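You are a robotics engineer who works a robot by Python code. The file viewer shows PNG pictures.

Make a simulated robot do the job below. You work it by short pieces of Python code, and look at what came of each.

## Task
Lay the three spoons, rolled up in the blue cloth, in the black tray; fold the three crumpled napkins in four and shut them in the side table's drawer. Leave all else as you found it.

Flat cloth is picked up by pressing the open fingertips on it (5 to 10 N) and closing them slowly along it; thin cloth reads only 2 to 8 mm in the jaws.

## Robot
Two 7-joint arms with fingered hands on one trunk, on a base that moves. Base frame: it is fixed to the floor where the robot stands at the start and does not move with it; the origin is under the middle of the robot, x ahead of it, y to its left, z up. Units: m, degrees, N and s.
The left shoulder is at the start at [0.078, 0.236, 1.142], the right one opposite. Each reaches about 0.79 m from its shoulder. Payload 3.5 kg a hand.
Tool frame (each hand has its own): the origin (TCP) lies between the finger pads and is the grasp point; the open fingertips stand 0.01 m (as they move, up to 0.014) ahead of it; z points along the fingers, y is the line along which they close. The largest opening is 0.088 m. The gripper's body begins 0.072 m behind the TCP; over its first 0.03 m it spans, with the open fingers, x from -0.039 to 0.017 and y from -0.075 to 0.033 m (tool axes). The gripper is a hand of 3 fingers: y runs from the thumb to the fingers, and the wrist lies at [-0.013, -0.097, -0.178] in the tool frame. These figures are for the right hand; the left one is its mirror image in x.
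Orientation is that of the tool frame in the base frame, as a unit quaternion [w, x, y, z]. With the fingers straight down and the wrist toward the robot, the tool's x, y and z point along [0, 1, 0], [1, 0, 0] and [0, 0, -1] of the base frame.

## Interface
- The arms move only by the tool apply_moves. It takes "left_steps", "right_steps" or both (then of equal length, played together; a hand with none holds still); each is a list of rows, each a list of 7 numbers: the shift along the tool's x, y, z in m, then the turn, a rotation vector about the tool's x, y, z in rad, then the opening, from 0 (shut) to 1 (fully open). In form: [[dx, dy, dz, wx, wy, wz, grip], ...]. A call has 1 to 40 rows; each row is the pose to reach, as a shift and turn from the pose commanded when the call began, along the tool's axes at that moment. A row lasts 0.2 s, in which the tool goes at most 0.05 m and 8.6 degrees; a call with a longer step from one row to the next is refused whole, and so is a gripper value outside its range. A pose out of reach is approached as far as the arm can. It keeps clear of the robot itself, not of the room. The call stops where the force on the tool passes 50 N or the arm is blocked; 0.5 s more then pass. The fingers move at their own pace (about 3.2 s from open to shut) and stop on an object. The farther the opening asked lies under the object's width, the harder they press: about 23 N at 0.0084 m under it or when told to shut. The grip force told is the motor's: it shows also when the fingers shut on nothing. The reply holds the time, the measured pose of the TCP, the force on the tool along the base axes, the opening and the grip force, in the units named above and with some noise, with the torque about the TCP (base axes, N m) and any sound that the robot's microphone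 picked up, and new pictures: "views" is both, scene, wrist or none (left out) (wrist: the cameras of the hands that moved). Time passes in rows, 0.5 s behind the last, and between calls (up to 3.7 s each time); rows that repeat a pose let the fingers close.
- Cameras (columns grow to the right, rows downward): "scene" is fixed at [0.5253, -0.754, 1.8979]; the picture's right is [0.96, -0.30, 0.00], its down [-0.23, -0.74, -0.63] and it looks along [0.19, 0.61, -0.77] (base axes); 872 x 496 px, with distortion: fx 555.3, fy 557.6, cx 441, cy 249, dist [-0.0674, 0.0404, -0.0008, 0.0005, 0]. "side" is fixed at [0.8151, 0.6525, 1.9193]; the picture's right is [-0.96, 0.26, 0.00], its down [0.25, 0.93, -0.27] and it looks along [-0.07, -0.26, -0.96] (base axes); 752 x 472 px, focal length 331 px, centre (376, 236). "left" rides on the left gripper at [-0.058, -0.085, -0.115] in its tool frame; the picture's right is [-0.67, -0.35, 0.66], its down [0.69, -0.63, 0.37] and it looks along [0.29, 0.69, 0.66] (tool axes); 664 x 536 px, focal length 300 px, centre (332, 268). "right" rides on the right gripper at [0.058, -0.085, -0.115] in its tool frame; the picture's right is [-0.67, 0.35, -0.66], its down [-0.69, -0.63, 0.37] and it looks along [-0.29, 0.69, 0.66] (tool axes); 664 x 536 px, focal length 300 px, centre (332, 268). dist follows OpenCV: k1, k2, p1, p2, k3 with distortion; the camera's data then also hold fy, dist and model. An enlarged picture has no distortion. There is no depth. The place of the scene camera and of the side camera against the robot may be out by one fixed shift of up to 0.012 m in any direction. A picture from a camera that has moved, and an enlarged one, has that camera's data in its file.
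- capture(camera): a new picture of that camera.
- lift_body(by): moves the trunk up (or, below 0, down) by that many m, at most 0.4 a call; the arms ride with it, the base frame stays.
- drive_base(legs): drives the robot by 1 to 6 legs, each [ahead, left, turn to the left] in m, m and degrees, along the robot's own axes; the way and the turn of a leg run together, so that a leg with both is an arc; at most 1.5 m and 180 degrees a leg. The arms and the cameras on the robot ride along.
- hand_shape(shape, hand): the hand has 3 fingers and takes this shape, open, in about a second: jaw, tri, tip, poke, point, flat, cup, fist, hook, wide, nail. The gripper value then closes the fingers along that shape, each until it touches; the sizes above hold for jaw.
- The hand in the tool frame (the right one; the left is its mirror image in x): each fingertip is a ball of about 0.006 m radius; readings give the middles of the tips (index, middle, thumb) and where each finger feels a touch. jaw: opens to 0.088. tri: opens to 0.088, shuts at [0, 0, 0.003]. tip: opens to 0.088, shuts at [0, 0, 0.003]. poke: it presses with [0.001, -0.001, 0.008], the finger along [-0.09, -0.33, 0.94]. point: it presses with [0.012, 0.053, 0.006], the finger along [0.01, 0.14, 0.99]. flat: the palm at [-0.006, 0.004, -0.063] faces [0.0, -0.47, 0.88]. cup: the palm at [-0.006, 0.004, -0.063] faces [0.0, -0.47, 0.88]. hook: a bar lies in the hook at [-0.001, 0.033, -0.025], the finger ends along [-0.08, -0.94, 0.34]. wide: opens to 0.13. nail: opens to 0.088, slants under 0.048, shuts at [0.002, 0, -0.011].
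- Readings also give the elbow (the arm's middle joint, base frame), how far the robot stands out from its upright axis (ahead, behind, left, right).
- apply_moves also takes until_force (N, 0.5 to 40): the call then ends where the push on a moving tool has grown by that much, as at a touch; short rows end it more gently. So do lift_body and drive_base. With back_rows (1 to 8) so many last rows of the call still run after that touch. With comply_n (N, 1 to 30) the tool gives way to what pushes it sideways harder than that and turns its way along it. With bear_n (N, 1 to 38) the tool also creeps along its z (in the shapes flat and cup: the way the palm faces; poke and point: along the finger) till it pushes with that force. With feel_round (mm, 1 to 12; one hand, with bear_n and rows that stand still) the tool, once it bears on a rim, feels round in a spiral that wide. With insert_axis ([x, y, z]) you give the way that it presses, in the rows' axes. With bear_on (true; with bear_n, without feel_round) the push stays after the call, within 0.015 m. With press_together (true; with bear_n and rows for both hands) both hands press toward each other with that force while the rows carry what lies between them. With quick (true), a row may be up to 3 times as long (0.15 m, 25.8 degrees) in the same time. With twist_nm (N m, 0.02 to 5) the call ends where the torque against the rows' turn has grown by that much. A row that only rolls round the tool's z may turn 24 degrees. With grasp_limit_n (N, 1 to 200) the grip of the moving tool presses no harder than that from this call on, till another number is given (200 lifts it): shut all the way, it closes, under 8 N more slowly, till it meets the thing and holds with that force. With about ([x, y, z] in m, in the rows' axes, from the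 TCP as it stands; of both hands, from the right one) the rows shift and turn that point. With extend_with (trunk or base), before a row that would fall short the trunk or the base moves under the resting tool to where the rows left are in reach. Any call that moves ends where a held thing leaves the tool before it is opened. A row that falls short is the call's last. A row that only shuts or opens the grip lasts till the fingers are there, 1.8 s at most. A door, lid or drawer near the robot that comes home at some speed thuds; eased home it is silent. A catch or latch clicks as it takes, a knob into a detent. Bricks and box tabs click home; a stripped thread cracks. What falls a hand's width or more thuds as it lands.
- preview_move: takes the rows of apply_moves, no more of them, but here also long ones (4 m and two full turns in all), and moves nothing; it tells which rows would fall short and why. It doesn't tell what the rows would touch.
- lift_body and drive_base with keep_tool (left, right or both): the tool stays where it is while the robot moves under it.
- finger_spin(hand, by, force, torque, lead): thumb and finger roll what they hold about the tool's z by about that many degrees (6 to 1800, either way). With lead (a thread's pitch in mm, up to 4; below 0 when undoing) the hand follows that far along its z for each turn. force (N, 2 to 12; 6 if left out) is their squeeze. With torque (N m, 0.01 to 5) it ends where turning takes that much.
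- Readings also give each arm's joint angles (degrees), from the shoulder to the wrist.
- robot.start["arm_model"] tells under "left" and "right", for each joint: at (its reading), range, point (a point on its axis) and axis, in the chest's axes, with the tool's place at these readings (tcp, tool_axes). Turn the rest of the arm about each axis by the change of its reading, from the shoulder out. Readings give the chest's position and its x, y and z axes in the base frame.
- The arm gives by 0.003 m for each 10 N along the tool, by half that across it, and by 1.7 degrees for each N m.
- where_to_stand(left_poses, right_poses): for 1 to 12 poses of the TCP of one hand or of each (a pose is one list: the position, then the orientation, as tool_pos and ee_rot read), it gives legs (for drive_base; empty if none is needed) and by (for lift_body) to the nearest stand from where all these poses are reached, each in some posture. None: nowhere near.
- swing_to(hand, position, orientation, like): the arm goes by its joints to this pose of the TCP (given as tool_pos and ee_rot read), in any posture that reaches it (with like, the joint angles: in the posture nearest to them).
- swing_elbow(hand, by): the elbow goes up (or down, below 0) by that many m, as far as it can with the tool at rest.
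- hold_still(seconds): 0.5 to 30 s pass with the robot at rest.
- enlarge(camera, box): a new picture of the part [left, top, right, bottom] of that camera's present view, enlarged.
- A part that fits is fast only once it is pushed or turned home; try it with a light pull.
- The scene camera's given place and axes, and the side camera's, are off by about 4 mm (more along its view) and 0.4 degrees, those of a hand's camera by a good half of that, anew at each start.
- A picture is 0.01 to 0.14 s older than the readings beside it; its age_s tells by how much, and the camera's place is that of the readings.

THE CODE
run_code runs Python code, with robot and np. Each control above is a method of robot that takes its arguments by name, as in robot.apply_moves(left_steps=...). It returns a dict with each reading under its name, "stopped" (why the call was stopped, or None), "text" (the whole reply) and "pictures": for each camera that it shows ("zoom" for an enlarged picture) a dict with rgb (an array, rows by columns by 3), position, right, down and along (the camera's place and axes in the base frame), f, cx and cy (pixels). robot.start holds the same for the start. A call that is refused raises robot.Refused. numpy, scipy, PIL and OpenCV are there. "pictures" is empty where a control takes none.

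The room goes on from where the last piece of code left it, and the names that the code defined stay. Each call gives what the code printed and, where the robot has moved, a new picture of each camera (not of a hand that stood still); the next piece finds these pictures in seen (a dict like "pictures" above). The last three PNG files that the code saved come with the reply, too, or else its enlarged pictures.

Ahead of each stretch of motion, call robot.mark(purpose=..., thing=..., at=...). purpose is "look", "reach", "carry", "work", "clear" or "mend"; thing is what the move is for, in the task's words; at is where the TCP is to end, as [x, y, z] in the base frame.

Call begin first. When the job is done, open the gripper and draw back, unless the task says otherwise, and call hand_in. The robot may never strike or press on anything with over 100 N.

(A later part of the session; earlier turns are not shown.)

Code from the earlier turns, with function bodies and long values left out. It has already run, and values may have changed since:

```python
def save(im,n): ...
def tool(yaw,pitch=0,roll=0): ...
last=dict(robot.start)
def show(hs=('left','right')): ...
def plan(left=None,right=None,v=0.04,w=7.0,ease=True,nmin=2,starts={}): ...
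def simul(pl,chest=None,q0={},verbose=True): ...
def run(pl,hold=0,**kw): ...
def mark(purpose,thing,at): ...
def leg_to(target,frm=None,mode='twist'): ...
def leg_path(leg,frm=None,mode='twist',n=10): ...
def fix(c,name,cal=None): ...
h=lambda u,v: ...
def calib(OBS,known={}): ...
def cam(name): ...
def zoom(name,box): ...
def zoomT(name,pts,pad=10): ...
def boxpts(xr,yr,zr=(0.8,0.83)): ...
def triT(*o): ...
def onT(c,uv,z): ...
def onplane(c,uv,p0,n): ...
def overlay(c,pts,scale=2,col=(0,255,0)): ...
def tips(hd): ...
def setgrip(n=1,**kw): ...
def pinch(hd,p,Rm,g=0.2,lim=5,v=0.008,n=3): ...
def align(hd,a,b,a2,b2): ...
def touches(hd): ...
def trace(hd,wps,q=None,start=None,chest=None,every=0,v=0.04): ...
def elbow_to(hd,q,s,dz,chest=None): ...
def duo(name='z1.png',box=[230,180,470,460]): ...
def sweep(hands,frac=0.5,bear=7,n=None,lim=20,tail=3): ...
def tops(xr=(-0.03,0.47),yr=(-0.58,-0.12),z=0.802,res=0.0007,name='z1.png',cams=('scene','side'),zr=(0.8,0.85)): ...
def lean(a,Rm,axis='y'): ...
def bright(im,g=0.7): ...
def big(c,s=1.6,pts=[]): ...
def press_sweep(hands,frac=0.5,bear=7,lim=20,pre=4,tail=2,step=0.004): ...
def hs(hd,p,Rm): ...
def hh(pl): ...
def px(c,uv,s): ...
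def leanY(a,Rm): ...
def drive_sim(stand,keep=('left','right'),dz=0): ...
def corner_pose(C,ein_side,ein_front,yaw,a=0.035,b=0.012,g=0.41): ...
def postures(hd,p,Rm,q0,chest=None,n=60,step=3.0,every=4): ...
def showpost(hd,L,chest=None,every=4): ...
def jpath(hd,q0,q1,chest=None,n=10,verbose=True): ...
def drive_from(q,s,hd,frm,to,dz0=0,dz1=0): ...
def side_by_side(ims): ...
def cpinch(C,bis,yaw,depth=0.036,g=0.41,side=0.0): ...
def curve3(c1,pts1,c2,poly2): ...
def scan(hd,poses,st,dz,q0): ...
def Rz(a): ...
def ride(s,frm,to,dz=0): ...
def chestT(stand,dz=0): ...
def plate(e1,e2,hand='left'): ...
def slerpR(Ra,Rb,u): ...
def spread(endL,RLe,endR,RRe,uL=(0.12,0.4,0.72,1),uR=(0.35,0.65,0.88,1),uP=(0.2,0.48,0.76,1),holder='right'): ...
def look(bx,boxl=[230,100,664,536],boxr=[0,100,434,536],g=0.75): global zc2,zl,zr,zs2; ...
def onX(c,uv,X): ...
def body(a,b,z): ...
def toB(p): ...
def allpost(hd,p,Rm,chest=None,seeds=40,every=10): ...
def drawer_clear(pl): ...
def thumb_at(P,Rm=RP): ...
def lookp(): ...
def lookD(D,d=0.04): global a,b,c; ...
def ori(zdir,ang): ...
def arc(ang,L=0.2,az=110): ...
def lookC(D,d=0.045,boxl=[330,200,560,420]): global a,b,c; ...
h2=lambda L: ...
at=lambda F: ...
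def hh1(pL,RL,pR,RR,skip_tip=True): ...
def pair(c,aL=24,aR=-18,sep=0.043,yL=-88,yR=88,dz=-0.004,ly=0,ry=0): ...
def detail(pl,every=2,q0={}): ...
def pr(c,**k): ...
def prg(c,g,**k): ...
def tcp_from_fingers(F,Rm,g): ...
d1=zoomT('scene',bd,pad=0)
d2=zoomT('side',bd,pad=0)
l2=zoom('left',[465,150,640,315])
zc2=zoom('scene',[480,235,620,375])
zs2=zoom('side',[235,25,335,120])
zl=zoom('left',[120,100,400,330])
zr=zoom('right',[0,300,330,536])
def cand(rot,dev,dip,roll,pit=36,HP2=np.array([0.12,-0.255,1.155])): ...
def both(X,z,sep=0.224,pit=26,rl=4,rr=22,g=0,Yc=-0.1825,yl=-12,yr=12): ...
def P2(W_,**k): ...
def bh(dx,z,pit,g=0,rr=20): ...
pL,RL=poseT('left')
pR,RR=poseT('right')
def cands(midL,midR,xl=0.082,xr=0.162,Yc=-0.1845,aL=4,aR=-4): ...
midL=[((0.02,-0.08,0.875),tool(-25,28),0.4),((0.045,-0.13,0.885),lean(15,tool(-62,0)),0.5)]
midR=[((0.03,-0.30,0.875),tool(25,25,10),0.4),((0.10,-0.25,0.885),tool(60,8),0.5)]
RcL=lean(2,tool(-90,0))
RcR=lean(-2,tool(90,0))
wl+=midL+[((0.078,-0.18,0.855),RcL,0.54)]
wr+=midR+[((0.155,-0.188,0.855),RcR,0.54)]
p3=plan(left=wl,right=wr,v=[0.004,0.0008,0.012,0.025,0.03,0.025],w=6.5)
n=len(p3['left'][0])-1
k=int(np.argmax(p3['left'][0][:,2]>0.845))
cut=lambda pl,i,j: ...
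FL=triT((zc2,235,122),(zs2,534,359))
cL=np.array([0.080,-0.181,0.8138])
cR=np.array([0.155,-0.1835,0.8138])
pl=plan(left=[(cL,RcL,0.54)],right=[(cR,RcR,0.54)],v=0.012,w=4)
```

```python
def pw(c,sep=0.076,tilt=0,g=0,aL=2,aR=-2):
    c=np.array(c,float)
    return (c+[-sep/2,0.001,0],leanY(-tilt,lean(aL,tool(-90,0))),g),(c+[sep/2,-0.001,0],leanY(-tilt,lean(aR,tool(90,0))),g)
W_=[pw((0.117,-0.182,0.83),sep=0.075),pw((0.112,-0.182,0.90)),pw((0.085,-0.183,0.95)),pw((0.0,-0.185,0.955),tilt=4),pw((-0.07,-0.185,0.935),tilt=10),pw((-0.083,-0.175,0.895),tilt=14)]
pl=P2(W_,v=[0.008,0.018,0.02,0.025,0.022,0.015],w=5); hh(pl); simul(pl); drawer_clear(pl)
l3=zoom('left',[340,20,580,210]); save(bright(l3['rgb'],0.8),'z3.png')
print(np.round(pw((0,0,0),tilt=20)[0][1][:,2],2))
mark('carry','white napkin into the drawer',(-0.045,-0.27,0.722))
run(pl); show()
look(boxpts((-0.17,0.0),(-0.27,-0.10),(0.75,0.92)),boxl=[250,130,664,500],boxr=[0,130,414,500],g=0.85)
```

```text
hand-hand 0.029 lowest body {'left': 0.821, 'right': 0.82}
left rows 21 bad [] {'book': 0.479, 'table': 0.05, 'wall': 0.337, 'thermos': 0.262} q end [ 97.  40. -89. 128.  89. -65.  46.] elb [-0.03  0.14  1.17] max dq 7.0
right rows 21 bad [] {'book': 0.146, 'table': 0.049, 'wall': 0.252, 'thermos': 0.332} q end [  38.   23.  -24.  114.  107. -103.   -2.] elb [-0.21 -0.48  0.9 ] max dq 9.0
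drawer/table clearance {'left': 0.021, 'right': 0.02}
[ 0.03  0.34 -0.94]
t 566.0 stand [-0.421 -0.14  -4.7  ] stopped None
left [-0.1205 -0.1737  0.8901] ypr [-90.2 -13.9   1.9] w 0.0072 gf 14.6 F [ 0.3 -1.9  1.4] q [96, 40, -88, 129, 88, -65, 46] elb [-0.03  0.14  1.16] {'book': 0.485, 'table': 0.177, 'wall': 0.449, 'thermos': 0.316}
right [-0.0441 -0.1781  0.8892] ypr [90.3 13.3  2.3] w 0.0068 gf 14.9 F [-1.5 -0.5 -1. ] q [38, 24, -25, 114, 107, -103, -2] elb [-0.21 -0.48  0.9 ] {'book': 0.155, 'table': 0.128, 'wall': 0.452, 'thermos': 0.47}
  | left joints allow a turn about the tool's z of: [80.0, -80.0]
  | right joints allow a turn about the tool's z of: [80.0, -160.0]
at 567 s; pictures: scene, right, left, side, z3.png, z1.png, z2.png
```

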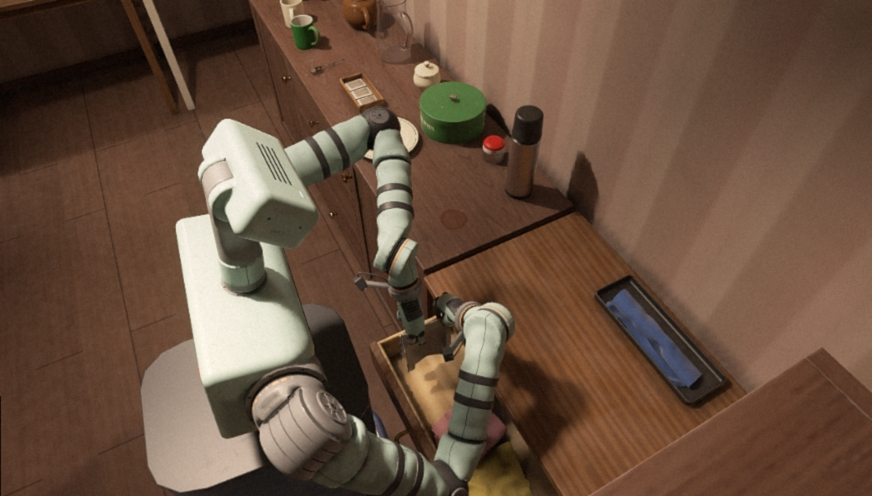

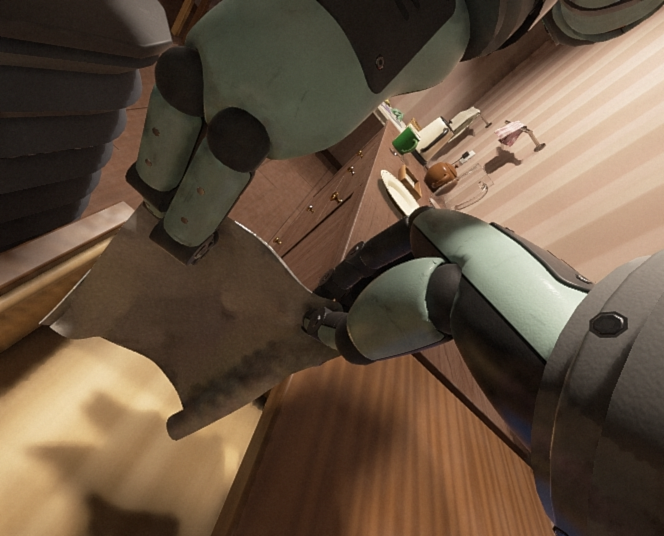

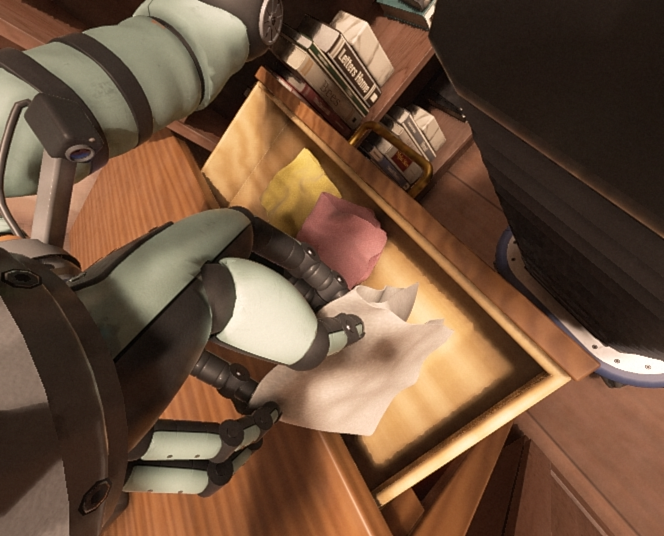

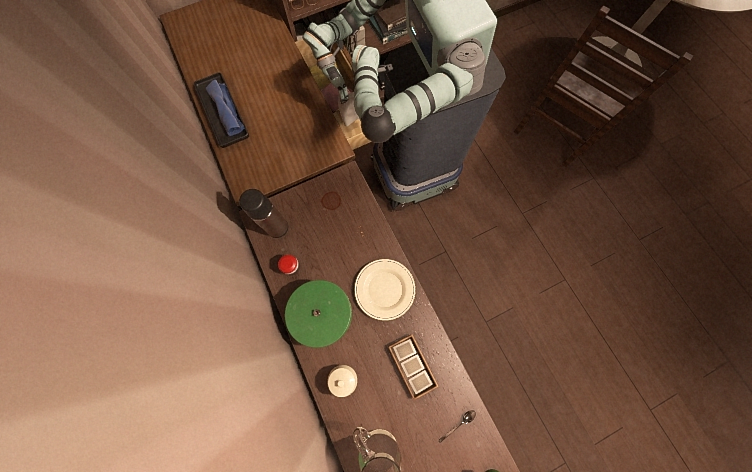

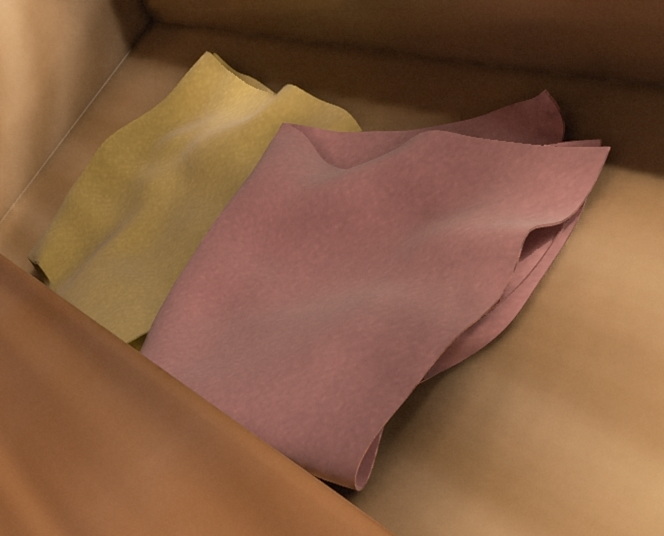

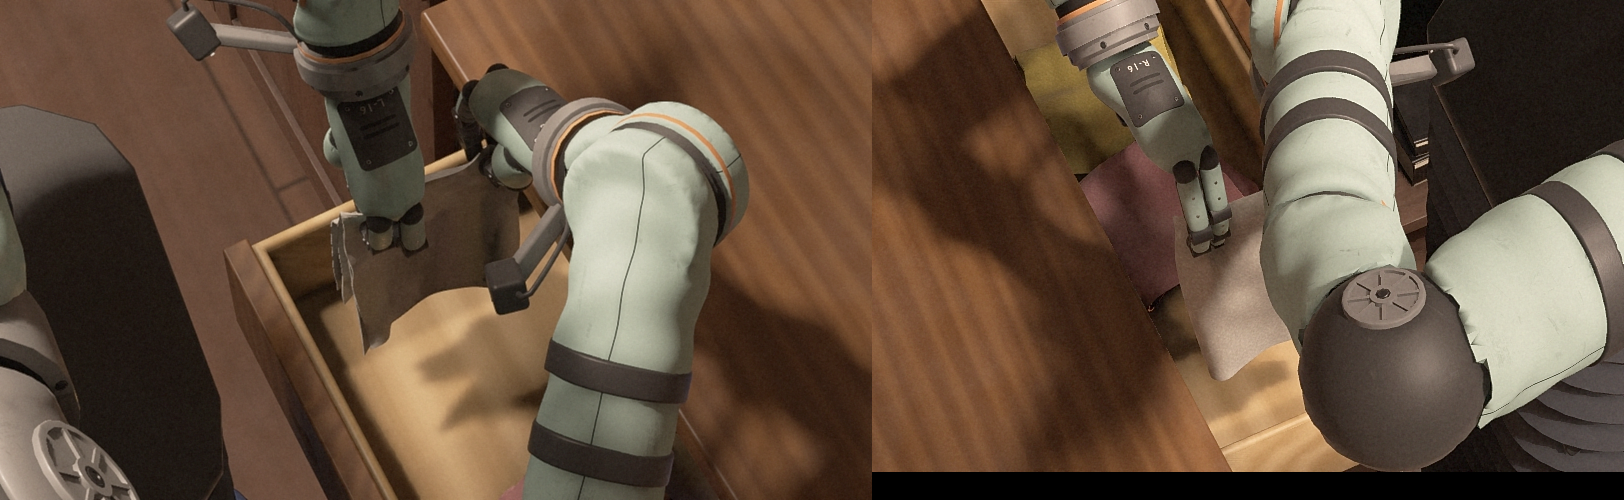

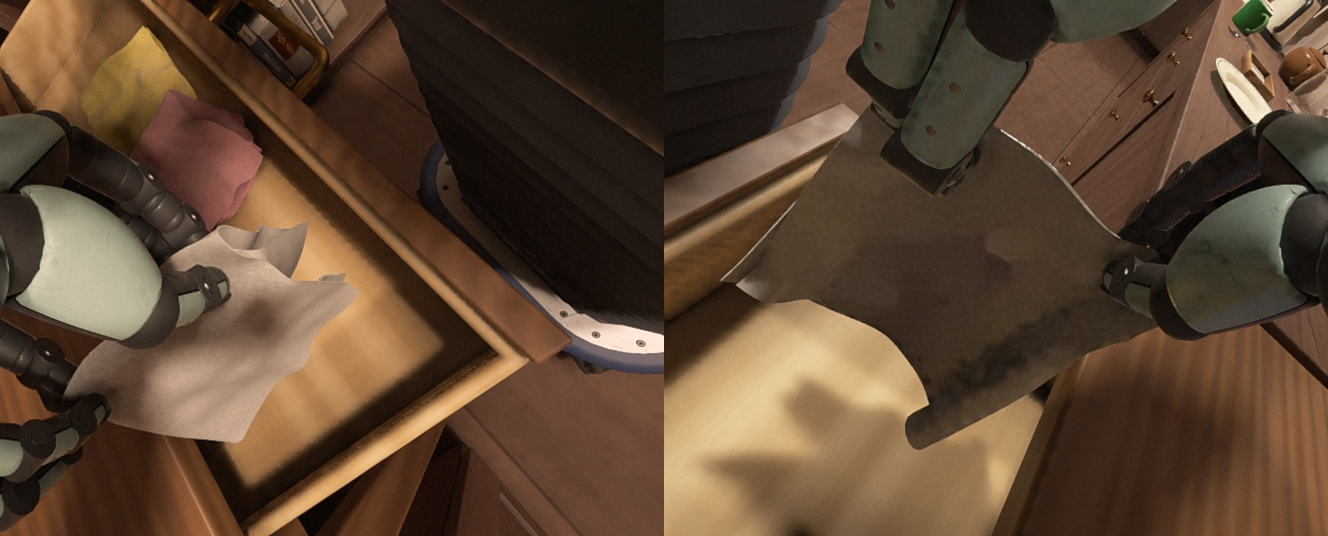

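```python
print('-Y front',triT((zc2,365,353),(zr,57,281),(zl,307,222)))
print('+Y front',triT((zc2,345,303),(zl,358,291)),triT((zc2,338,290),(zl,345,273)))
print('+Y back',triT((zs2,350,380),(zl,240,442)))
print('-Y back',triT((zr,250,448),(zs2,305,300)),triT((zr,250,448),(zs2,312,325)))
print('pink',[onT(l3,uv,0.70).round(3) for uv in ((608,147),(546,90),(358,490),(480,350),(283,124))])
b=zoom('left',[330,250,480,370]); b2=zoom('right',[20,280,220,450]); save(side_by_side([bright(b['rgb'],0.9),bright(b2['rgb'],0.6)]),'z2.png')
```

```text
-Y front (array([-0.144 , -0.2013,  0.7813]), [0.0014, 0.0012, 0.0002])
+Y front (array([-0.138 , -0.1579,  0.7704]), [0.0004, 0.0004]) (array([-0.1439, -0.163 ,  0.8004]), [0.0002, 0.0002])
+Y back (array([-0.0307, -0.1359,  0.7794]), [0.0014, 0.0014])
-Y back (array([-0.0384, -0.2139,  0.772 ]), [0.0088, 0.0088]) (array([-0.0361, -0.2063,  0.7533]), [0.0067, 0.0067])
pink [array([-0.136, -0.296,  0.7  ]), array([-0.149, -0.332,  0.7  ]), array([-0.023, -0.271,  0.7  ]), array([-0.073, -0.276,  0.7  ]), array([-0.12 , -0.432,  0.7  ])]
at 567 s; pictures: z2.png
```

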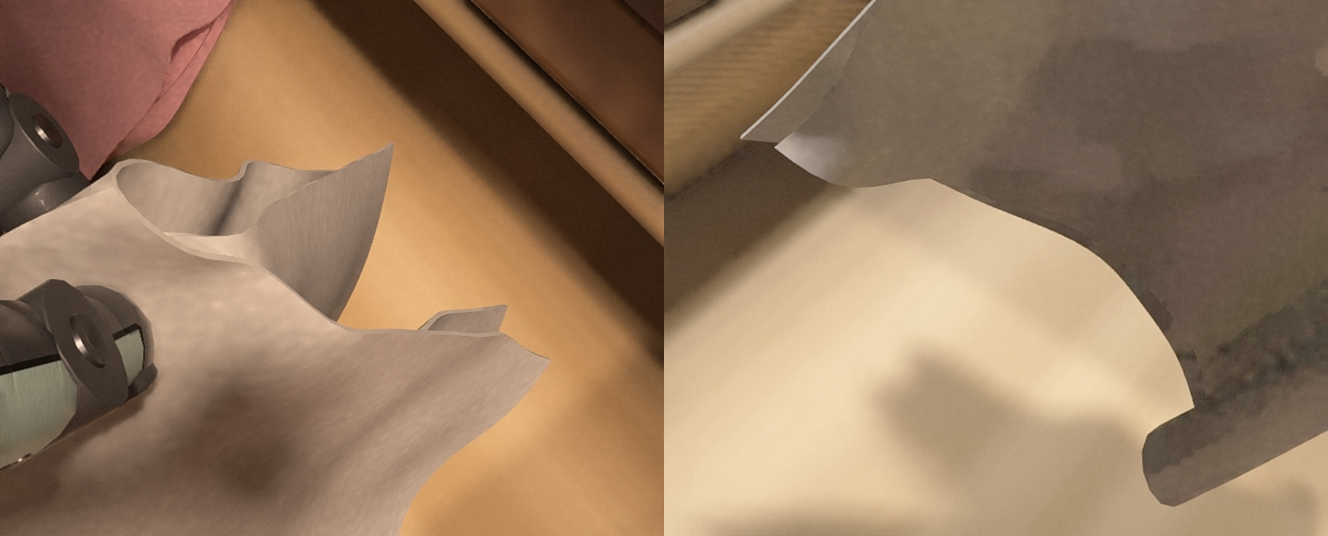

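```python
def pw2(Y,z,g=0,tilt=14,X=-0.084,aR=0,sep=0.076): return pw((X,Y,z),tilt=tilt,g=g,aL=3,aR=aR,sep=sep)
W_=[pw2(-0.160,0.862),pw2(-0.137,0.822),pw2(-0.142,0.801),pw2(-0.175,0.796),pw2(-0.212,0.789),pw2(-0.248,0.768),pw2(-0.275,0.742),pw2(-0.29,0.724)]
pl=P2(W_,v=[0.014,0.014,0.008,0.014,0.016,0.016,0.014,0.01],w=5); hh(pl); simul(pl); drawer_clear(pl); detail(pl,6)
```

```text
hand-hand 0.029 lowest body {'left': 0.728, 'right': 0.726}
left rows 23 bad [] {'book': 0.368, 'table': 0.081, 'wall': 0.449, 'thermos': 0.305} q end [ 79.  10. -95.  92.  70. -60.  39.] elb [-0.06  0.02  1.02] max dq 3.0
right rows 23 bad [] {'book': 0.136, 'table': -0.006, 'wall': 0.446, 'thermos': 0.448} q end [ 18.  25. -15.  96. 105. -98. -43.] elb [-0.31 -0.5   0.86] max dq 3.0
drawer/table clearance {'left': 0.015, 'right': 0.011}
l 0 [-0.12  -0.174  0.89 ] [ 96.  40. -88. 128.  88. -65.  46.] ok elb [-0.03  0.14  1.16] wr [-0.11 -0.12  1.09] 0.484 0.174
l 6 [-0.122 -0.137  0.827] [ 86.  43. -94. 130.  74. -64.  45.] ok elb [-0.04  0.18  1.11] wr [-0.12 -0.09  1.02] 0.52 0.129
l 12 [-0.122 -0.176  0.796] [ 83.  34. -94. 122.  71. -64.  46.] ok elb [-0.03  0.14  1.08] wr [-0.12 -0.13  0.99] 0.481 0.11
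l 18 [-0.122 -0.257  0.759] [ 82.  17. -94. 103.  72. -63.  43.] ok elb [-0.04  0.06  1.05] wr [-0.12 -0.21  0.96] 0.4 0.094
l 23 [-0.122 -0.289  0.724] [ 79.  10. -95.  92.  70. -60.  39.] ok elb [-0.06  0.02  1.02] wr [-0.12 -0.24  0.92] 0.368 0.081
r 0 [-0.044 -0.178  0.889] [  38.   24.  -25.  114.  107. -103.   -3.] ok elb [-0.21 -0.48  0.9 ] wr [-0.02 -0.31  1.04] 0.155 0.125
r 6 [-0.046 -0.139  0.827] [ 31.  15. -28. 108.  93. -98. -13.] ok elb [-0.24 -0.44  0.87] wr [-0.03 -0.28  0.98] 0.198 0.068
r 12 [-0.046 -0.178  0.796] [ 26.  18. -25. 106.  95. -97. -22.] ok elb [-0.27 -0.46  0.86] wr [-0.03 -0.31  0.94] 0.178 0.04
r 18 [-0.046 -0.259  0.759] [ 21.  24. -18. 102. 104. -98. -34.] ok elb [-0.3  -0.5   0.86] wr [-0.03 -0.4   0.91] 0.139 0.015
r 23 [-0.046 -0.291  0.724] [ 18.  25. -15.  96. 105. -98. -43.] ok elb [-0.31 -0.5   0.86] wr [-0.03 -0.43  0.87] 0.136 -0.006
at 567 s; pictures: none, as the robot has not moved
```

```python
W_=[pw2(-0.160,0.862),pw2(-0.137,0.822),pw2(-0.142,0.801),pw2(-0.175,0.796),pw2(-0.215,0.789,X=-0.085,aR=1)]
pl=P2(W_,v=[0.014,0.014,0.008,0.014,0.016],w=5)
run(pl); show()
look(boxpts((-0.17,0.0),(-0.29,-0.10),(0.69,0.80)),boxl=[280,200,600,500],boxr=[0,150,380,480],g=0.8)
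```

```text
t 570.7 stand [-0.421 -0.14  -4.7  ] stopped None
left [-0.1223 -0.2132  0.7881] ypr [-90.  -14.4   3. ] w 0.0072 gf 15.0 F [-1.2 -0.5  0.1] q [84, 27, -94, 116, 73, -65, 47] elb [-0.03  0.1   1.07] {'book': 0.444, 'table': 0.11, 'wall': 0.453, 'thermos': 0.306}
right [-0.0471 -0.216   0.7889] ypr [89.7 14.  -0.9] w 0.0068 gf 14.4 F [-1.8 -0.5 -1.7] q [23, 22, -22, 108, 99, -97, -25] elb [-0.28 -0.48  0.86] {'book': 0.154, 'table': 0.04, 'wall': 0.464, 'thermos': 0.503}
  | left joints allow a turn about the tool's z of: [80.0, -80.0]
  | right joints allow a turn about the tool's z of: [80.0, -150.0]
at 571 s; pictures: scene, right, left, side, z1.png, z2.png
```

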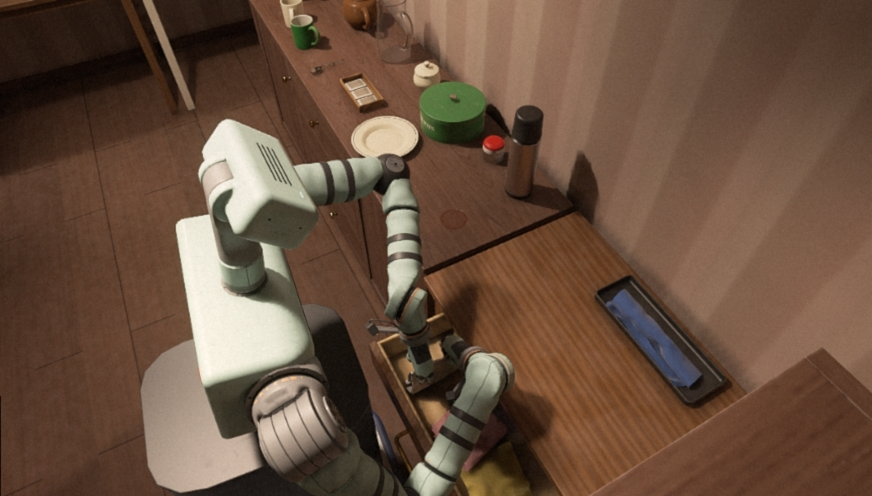

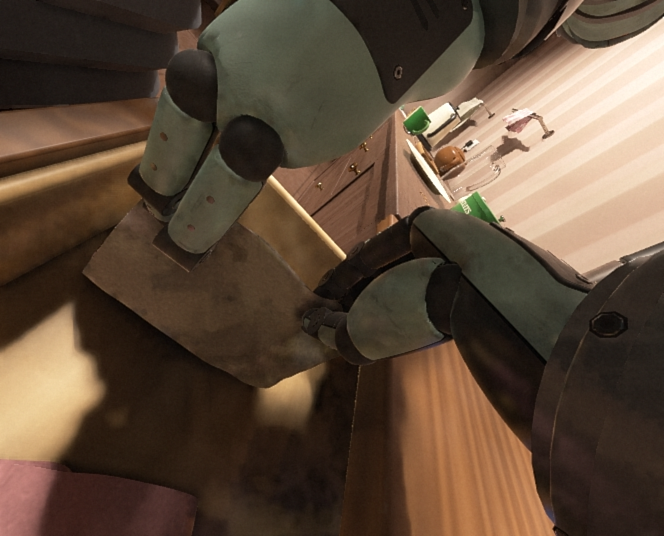

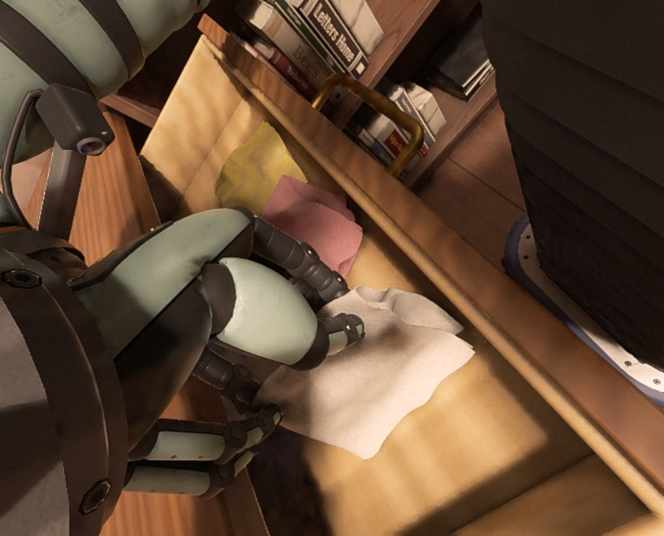

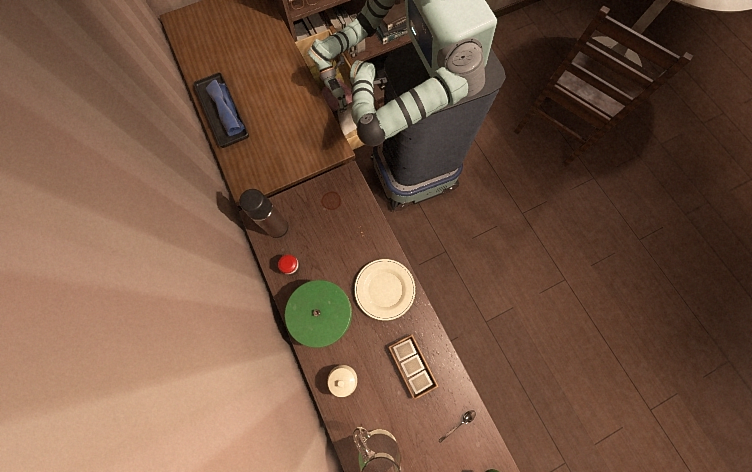

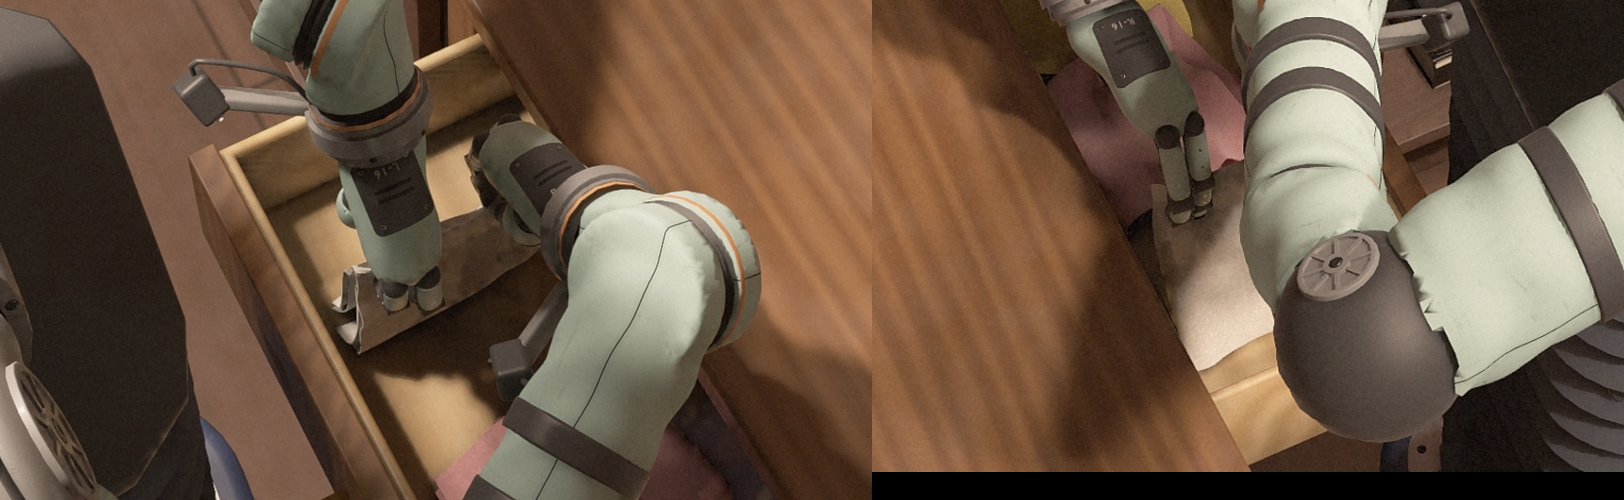

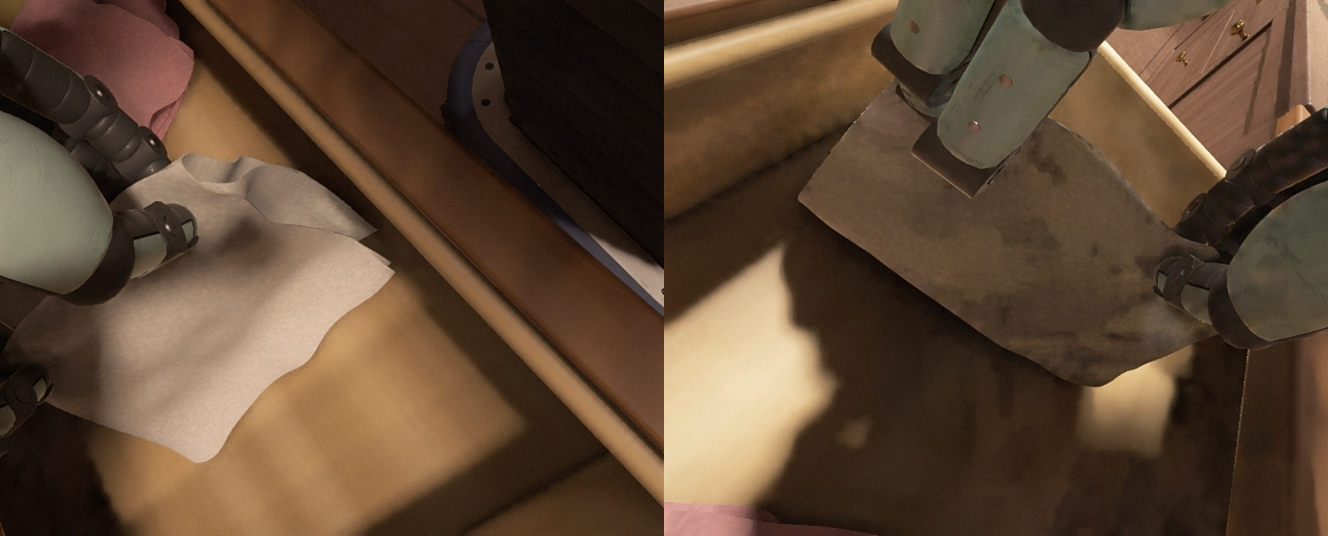

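```python
k=dict(X=-0.086,aR=1)
W_=[pw2(-0.245,0.769,**k),pw2(-0.268,0.745,**k),pw2(-0.280,0.726,**k)]
pl=P2(W_,v=[0.014,0.014,0.009],w=5); drawer_clear(pl); run(pl)
if not last['stopped']:
    mark('clear','white napkin',(-0.048,-0.30,0.82))
    W_=[pw2(-0.285,0.724,0.22,**k),pw2(-0.293,0.724,0.45,**k),pw2(-0.304,0.745,0.45,tilt=12,**k),pw2(-0.305,0.82,0.45,tilt=4,**k)]
    pl=P2(W_,v=[0.0018,0.0022,0.008,0.02],w=5); hh(pl); simul(pl); drawer_clear(pl); run(pl)
show()
look(boxpts((-0.17,0.0),(-0.33,-0.13),(0.69,0.72)),boxl=[280,200,664,536],boxr=[0,100,380,480],g=0.8)
```

```text
drawer/table clearance {'left': 0.015, 'right': 0.016}
hand-hand 0.027 lowest body {'left': 0.728, 'right': 0.726}
left rows 16 bad [] {'book': 0.358, 'table': 0.083, 'wall': 0.459, 'thermos': 0.32} q end [ 84.  17. -87. 106.  70. -60.  45.] elb [-0.04  0.05  1.06] max dq 3.0
right rows 16 bad [] {'book': 0.085, 'table': -0.003, 'wall': 0.395, 'thermos': 0.55} q end [  26.   37.  -19.  113.  109. -104.  -18.] elb [-0.28 -0.55  0.9 ] max dq 5.0
drawer/table clearance {'left': 0.013, 'right': 0.015}
t 576.7 stand [-0.421 -0.14  -4.7  ] stopped None
left [-0.1238 -0.3043  0.8206] ypr [-89.9  -4.4   3. ] w 0.0385 gf 0.1 F [ 0.   0.2 -1.6] q [84, 17, -87, 107, 70, -61, 46] elb [-0.04  0.05  1.06] {'book': 0.37, 'table': 0.128, 'wall': 0.459, 'thermos': 0.319}
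right [-0.0474 -0.306   0.8195] ypr [89.7  4.1 -1. ] w 0.0385 gf 0.0 F [-0.4 -2.  -3.3] q [26, 37, -19, 114, 109, -104, -17] elb [-0.28 -0.55  0.9 ] {'book': 0.083, 'table': 0.072, 'wall': 0.393, 'thermos': 0.558}
  | left joints allow a turn about the tool's z of: [80.0, -80.0]
  | right joints allow a turn about the tool's z of: [80.0, -160.0]
at 577 s; pictures: scene, right, left, side, z1.png, z2.png
```

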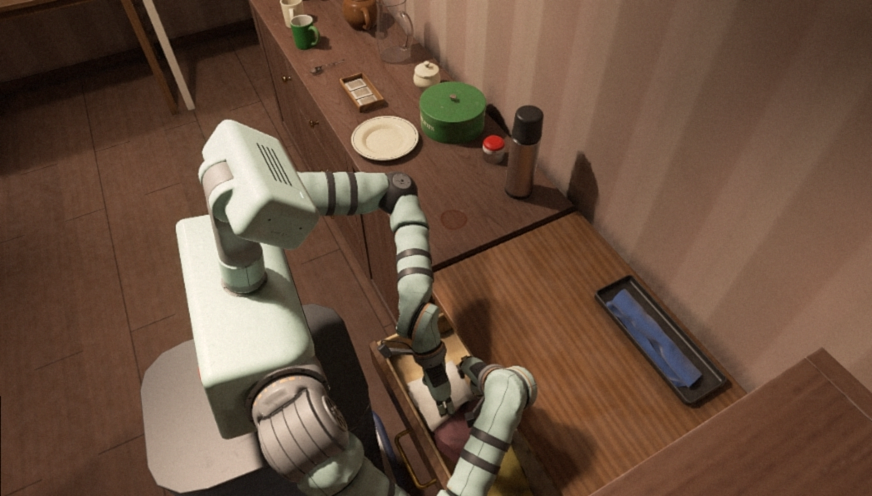

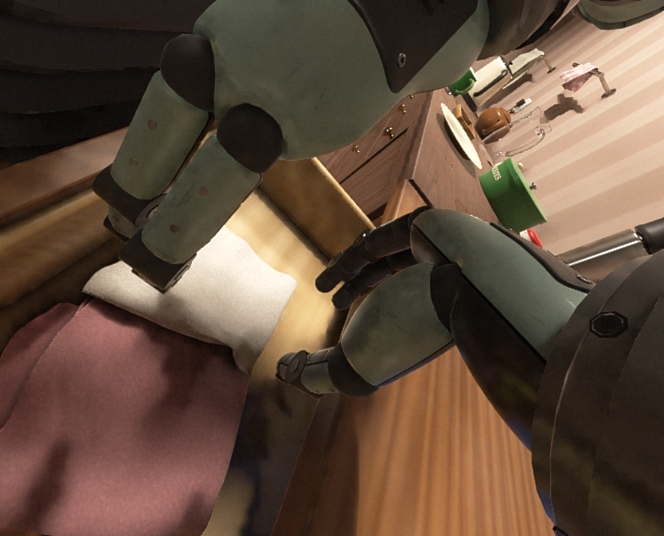

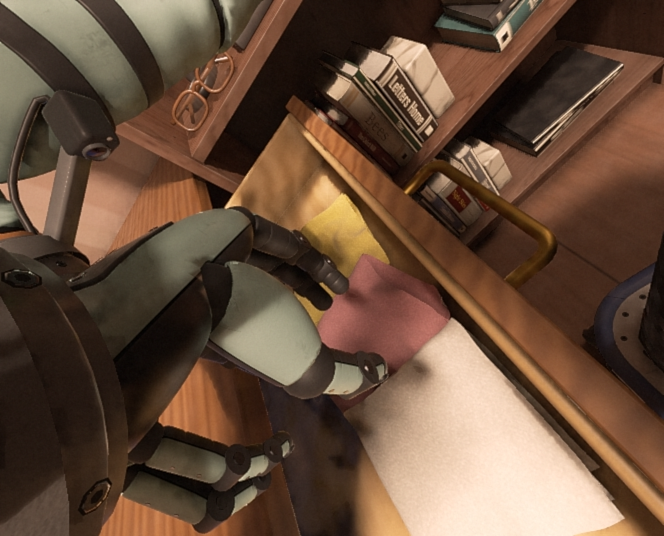

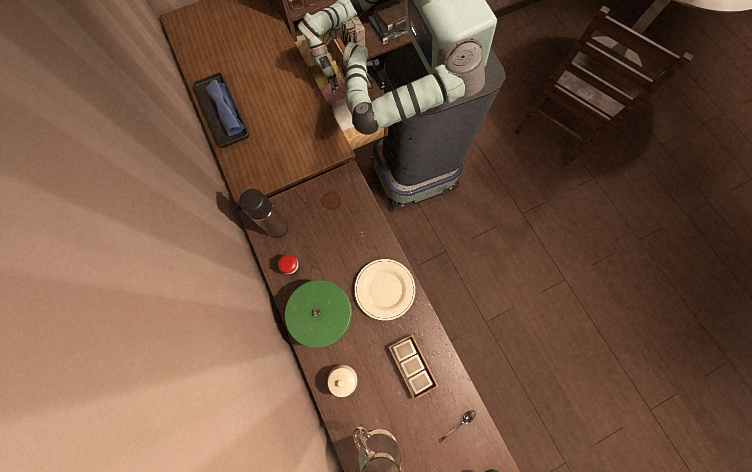

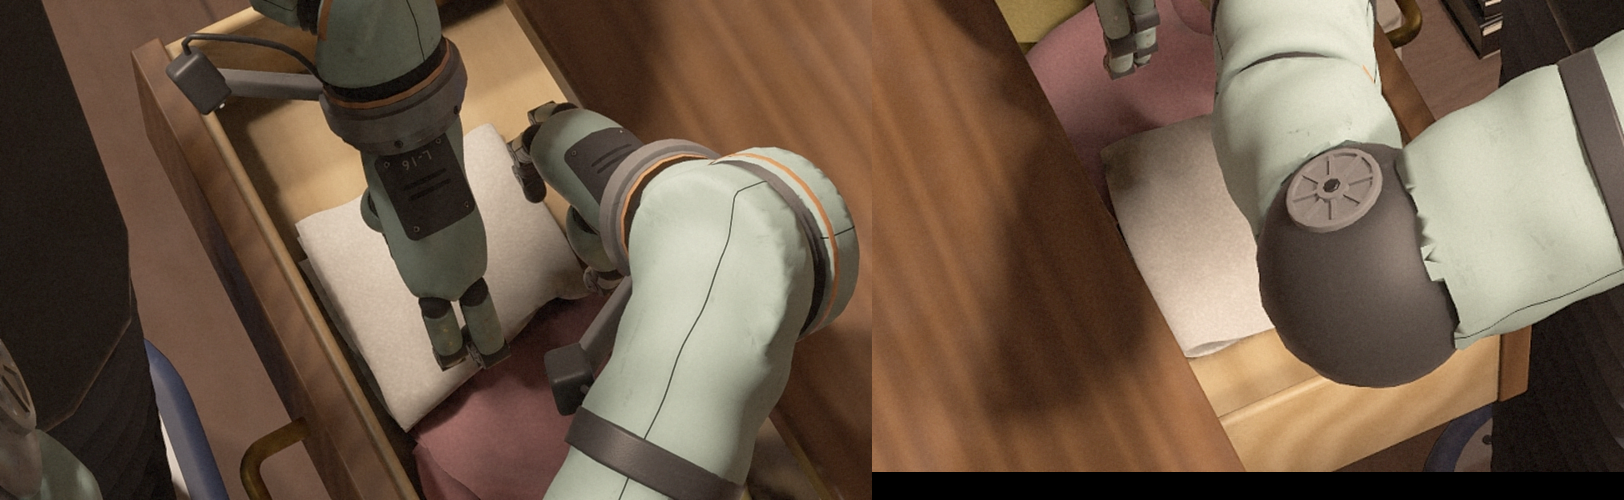

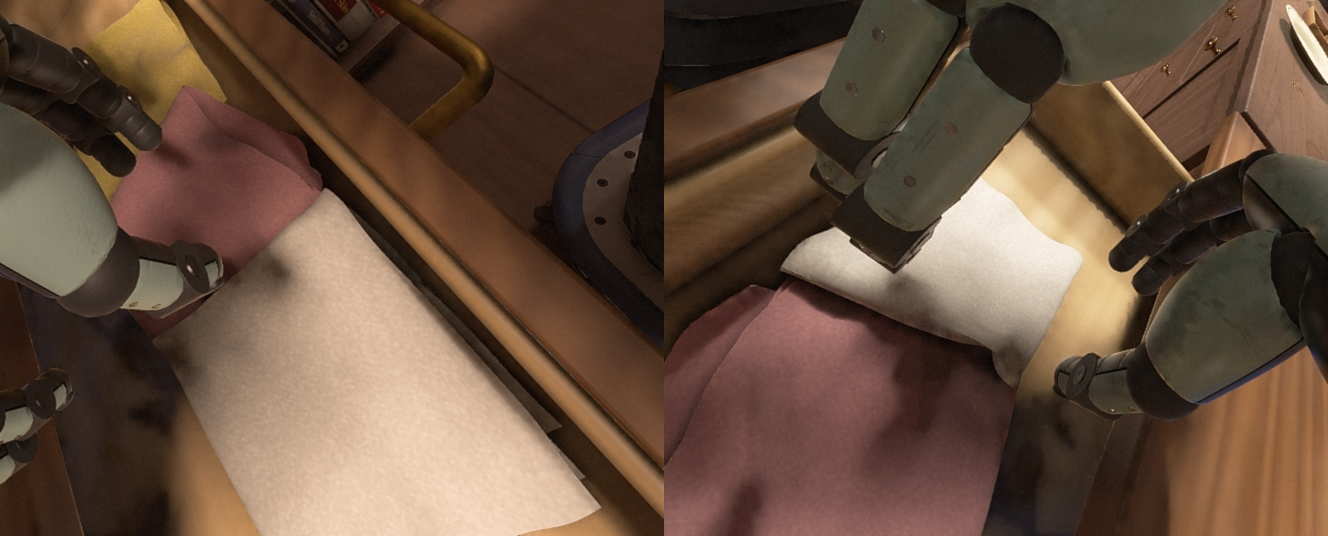

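```python
b=zoom('left',[345,235,475,345]); b2=zoom('right',[0,270,180,450])
save(side_by_side([bright(b['rgb'],0.6),bright(b2['rgb'],0.55)]),'z2.png')
a=zoomT('scene',boxpts((-0.16,-0.10),(-0.42,-0.28),(0.69,0.715)),pad=0); save(bright(a['rgb'],0.55),'z1.png')
print('white ridge front',triT((zl,325,188),(zr,116,269),(zc2,408,431)),'hem top',triT((zl,601,510),(zc2,297,225)),'bottom',triT((zl,562,428),(zc2,300,263)))
print('white back hem',triT((zr,419,258),(zc2,490,124),(zs2,318,356)),'ridge back',triT((zl,153,342),(zr,352,387),(zs2,229,150)))
```

```text
white ridge front (array([-0.1445, -0.3163,  0.7015]), [0.0006, 0.0008, 0.0006]) hem top (array([-0.1424, -0.1815,  0.6877]), [0.0003, 0.0003]) bottom (array([-0.1511, -0.2029,  0.6897]), [0.0002, 0.0002])
white back hem (array([-0.023 , -0.1807,  0.6965]), [0.001, 0.0012, 0.001]) ridge back (array([-0.0288, -0.3046,  0.7248]), [0.0005, 0.0006, 0.0003])
at 577 s; pictures: z2.png, z1.png
```

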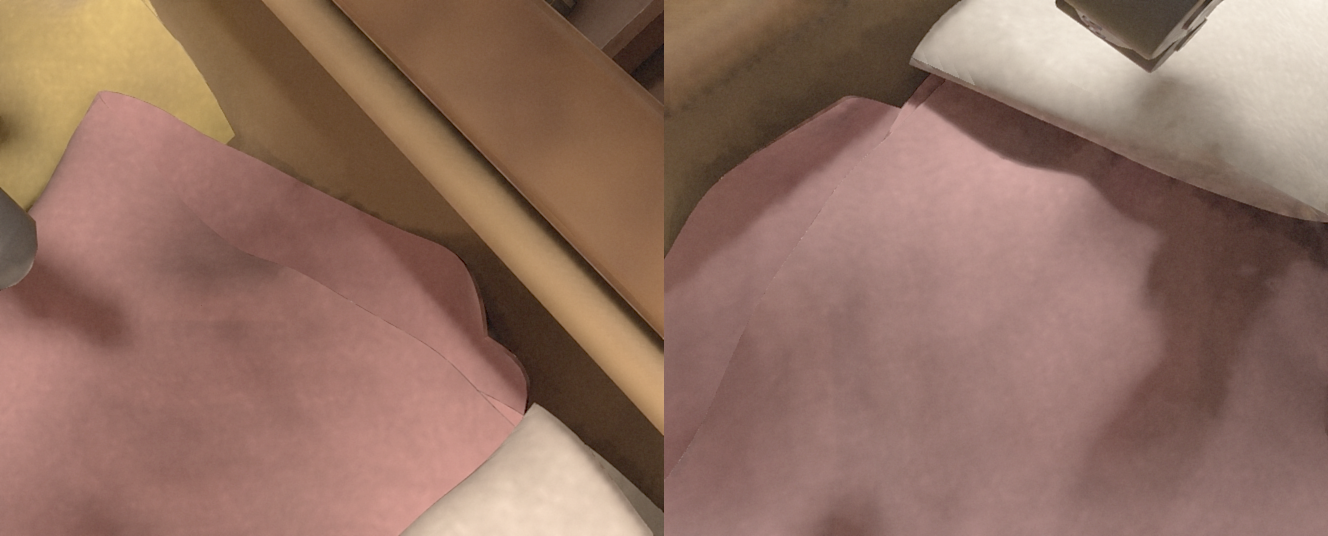

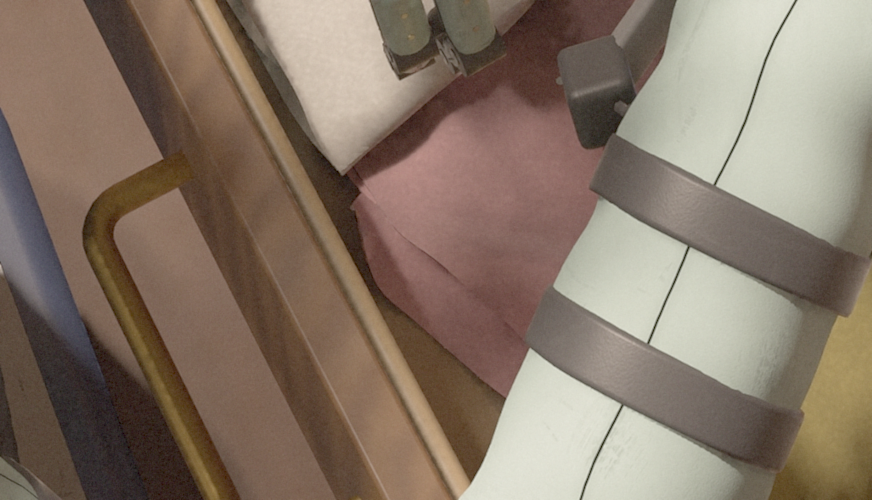

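```python
print('pink ridge front',triT((l3,283,124),(b,103,92)),triT((l3,283,124),(d1,380,394),(d2,425,177)))
print('pink ridge back',triT((l2,96,321),(d1,535,217)), triT((l2,96,321),(d2,303,265)))
print('pink top hem front',triT((l2,567,287),(l3,608,147)),'bottom corner',triT((l3,546,90),(a,352,205)),triT((l3,546,90),(b,527,390)))
print('pink hem back',triT((l2,246,490),(l3,358,490),(d2,388,417)))
print('yellow ridge front',triT((l2,316,17),(l3,208,52)),'ridge back',triT((l2,89,148),(l3,30,259)))
z4=zoom('left',[300,180,420,280]); z5=zoom('right',[150,300,300,420]); save(side_by_side([bright(z4['rgb'],0.7),bright(z5['rgb'],0.6)]),'z2.png')
```

```text
pink ridge front (array([-0.1185, -0.4277,  0.7026]), [0.0002, 0.0002]) (array([-0.1192, -0.4256,  0.7024]), [0.002, 0.0007, 0.0016])
pink ridge back (array([ 0.0002, -0.3863,  0.7101]), [0.0004, 0.0004]) (array([-0.0109, -0.3587,  0.7402]), [0.0062, 0.0062])
pink top hem front (array([-0.1395, -0.3017,  0.6946]), [0.0002, 0.0002]) bottom corner (array([-0.1471, -0.3275,  0.7035]), [0.0011, 0.0011]) (array([-0.1443, -0.3201,  0.7071]), [0.0035, 0.0035])
pink hem back (array([-0.0251, -0.2767,  0.693 ]), [0.0003, 0.0006, 0.0009])
yellow ridge front (array([-0.1426, -0.5193,  0.7002]), [0.0001, 0.0001]) ridge back (array([-0.0253, -0.5409,  0.696 ]), [0.0003, 0.0003])
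at 577 s; pictures: z2.png
```

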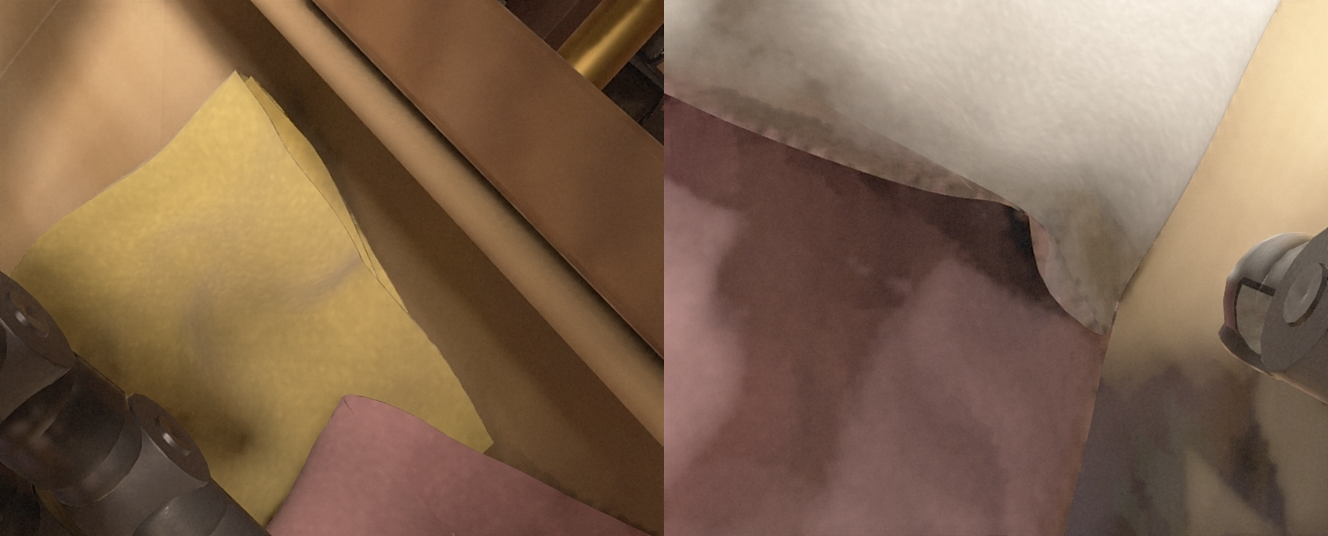

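```python
wr=[((-0.01,-0.275,0.875),tool(58,14),0.4),((-0.015,-0.28,0.885),tool(14,50),0.35),((-0.14,-0.345,0.865),tool(8,74),0.35),((-0.243,-0.385,0.815),tool(14,80),0.35),((-0.25,-0.39,0.73),tool(18,78),0.35)]
wl=[((-0.10,-0.20,0.90),tool(-84,0),0.45),((-0.02,-0.10,0.95),tool(-72,12),0.45),((0.02,-0.06,0.97),tool(-65,16),0.45),((0.02,-0.06,0.97),tool(-65,16),0.45),((0.02,-0.06,0.97),tool(-65,16),0.45)]
pl=plan(left=wl,right=wr,v=0.03,w=6.5); hh(pl); simul(pl); drawer_clear(pl); detail({'right':pl['right']},2)
```

```text
hand-hand 0.028 lowest body {'left': 0.832, 'right': 0.622}
left rows 27 bad [] {'book': 0.369, 'table': 0.124, 'wall': 0.434, 'thermos': 0.301} q end [ 76.  81. -71. 130.  86. -32.  22.] elb [-0.15  0.33  1.17] max dq 5.0
right rows 27 bad [] {'book': 0.084, 'table': 0.069, 'wall': 0.394, 'thermos': 0.53} q end [-29.  34. -32.  86. -12.  95. -32.] elb [-0.56 -0.51  0.92] max dq 19.0
drawer/table clearance {'left': 0.07, 'right': 0.046}
r 0 [-0.047 -0.306  0.82 ] [  26.   37.  -19.  113.  109. -104.  -18.] ok elb [-0.28 -0.55  0.9 ] wr [-0.04 -0.42  0.99] 0.084 0.069
r 2 [-0.034 -0.295  0.838] [  26.   35.  -17.  116.  104. -100.  -12.] ok elb [-0.27 -0.55  0.9 ] wr [-0.04 -0.41  1.  ] 0.09 0.082
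r 4 [-0.017 -0.28   0.863] [ 26.  33. -15. 119.  95. -95.  -1.] ok elb [-0.27 -0.53  0.89] wr [-0.05 -0.4   1.02] 0.101 0.1
r 6 [-0.01  -0.275  0.875] [ 23.  29. -13. 125.  84. -91.   7.] ok elb [-0.29 -0.52  0.88] wr [-0.08 -0.4   1.02] 0.114 0.11
r 8 [-0.01  -0.275  0.879] [ 14.  22. -10. 131.  70. -83.   5.] ok elb [-0.34 -0.49  0.85] wr [-0.11 -0.4   1.01] 0.143 0.111
r 10 [-0.011 -0.276  0.882] [  5.  14.  -9. 135.  56. -72.  -1.] ok elb [-0.38 -0.45  0.84] wr [-0.15 -0.39  0.98] 0.185 0.111
r 12 [-0.012 -0.277  0.884] [ -4.   5. -10. 136.  43. -57.  -9.] ok elb [-0.43 -0.4   0.83] wr [-0.18 -0.37  0.96] 0.234 0.111
r 14 [-0.014 -0.279  0.885] [-13.  -2. -14. 135.  33. -39. -17.] ok elb [-0.47 -0.36  0.84] wr [-0.2  -0.35  0.93] 0.254 0.11
r 16 [-0.035 -0.291  0.883] [-20.   4. -18. 133.  31. -14. -27.] ok elb [-0.51 -0.38  0.85] wr [-0.23 -0.35  0.9 ] 0.255 0.118
r 18 [-0.098 -0.325  0.873] [-29.  22. -23. 130.  27.  22. -34.] ok elb [-0.56 -0.46  0.89] wr [-0.29 -0.37  0.85] 0.176 0.164
r 20 [-0.158 -0.353  0.86 ] [-35.  32. -26. 124.  14.  51. -35.] ok elb [-0.59 -0.5   0.93] wr [-0.35 -0.4   0.81] 0.135 0.216
r 22 [-0.22  -0.376  0.838] [-40.  38. -27. 116.   3.  72. -33.] ok elb [-0.61 -0.52  0.97] wr [-0.41 -0.43  0.78] 0.113 0.273
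r 24 [-0.245 -0.387  0.803] [-38.  38. -29. 105.  -5.  85. -33.] ok elb [-0.6  -0.53  0.96] wr [-0.43 -0.45  0.74] 0.11 0.296
r 26 [-0.25  -0.39   0.745] [-31.  35. -31.  90. -11.  93. -32.] ok elb [-0.57 -0.52  0.93] wr [-0.43 -0.46  0.69] 0.117 0.3
r 27 [-0.25 -0.39  0.73] [-29.  34. -32.  86. -12.  95. -32.] ok elb [-0.56 -0.51  0.92] wr [-0.43 -0.46  0.67] 0.12 0.3
at 577 s; pictures: none, as the robot has not moved
```

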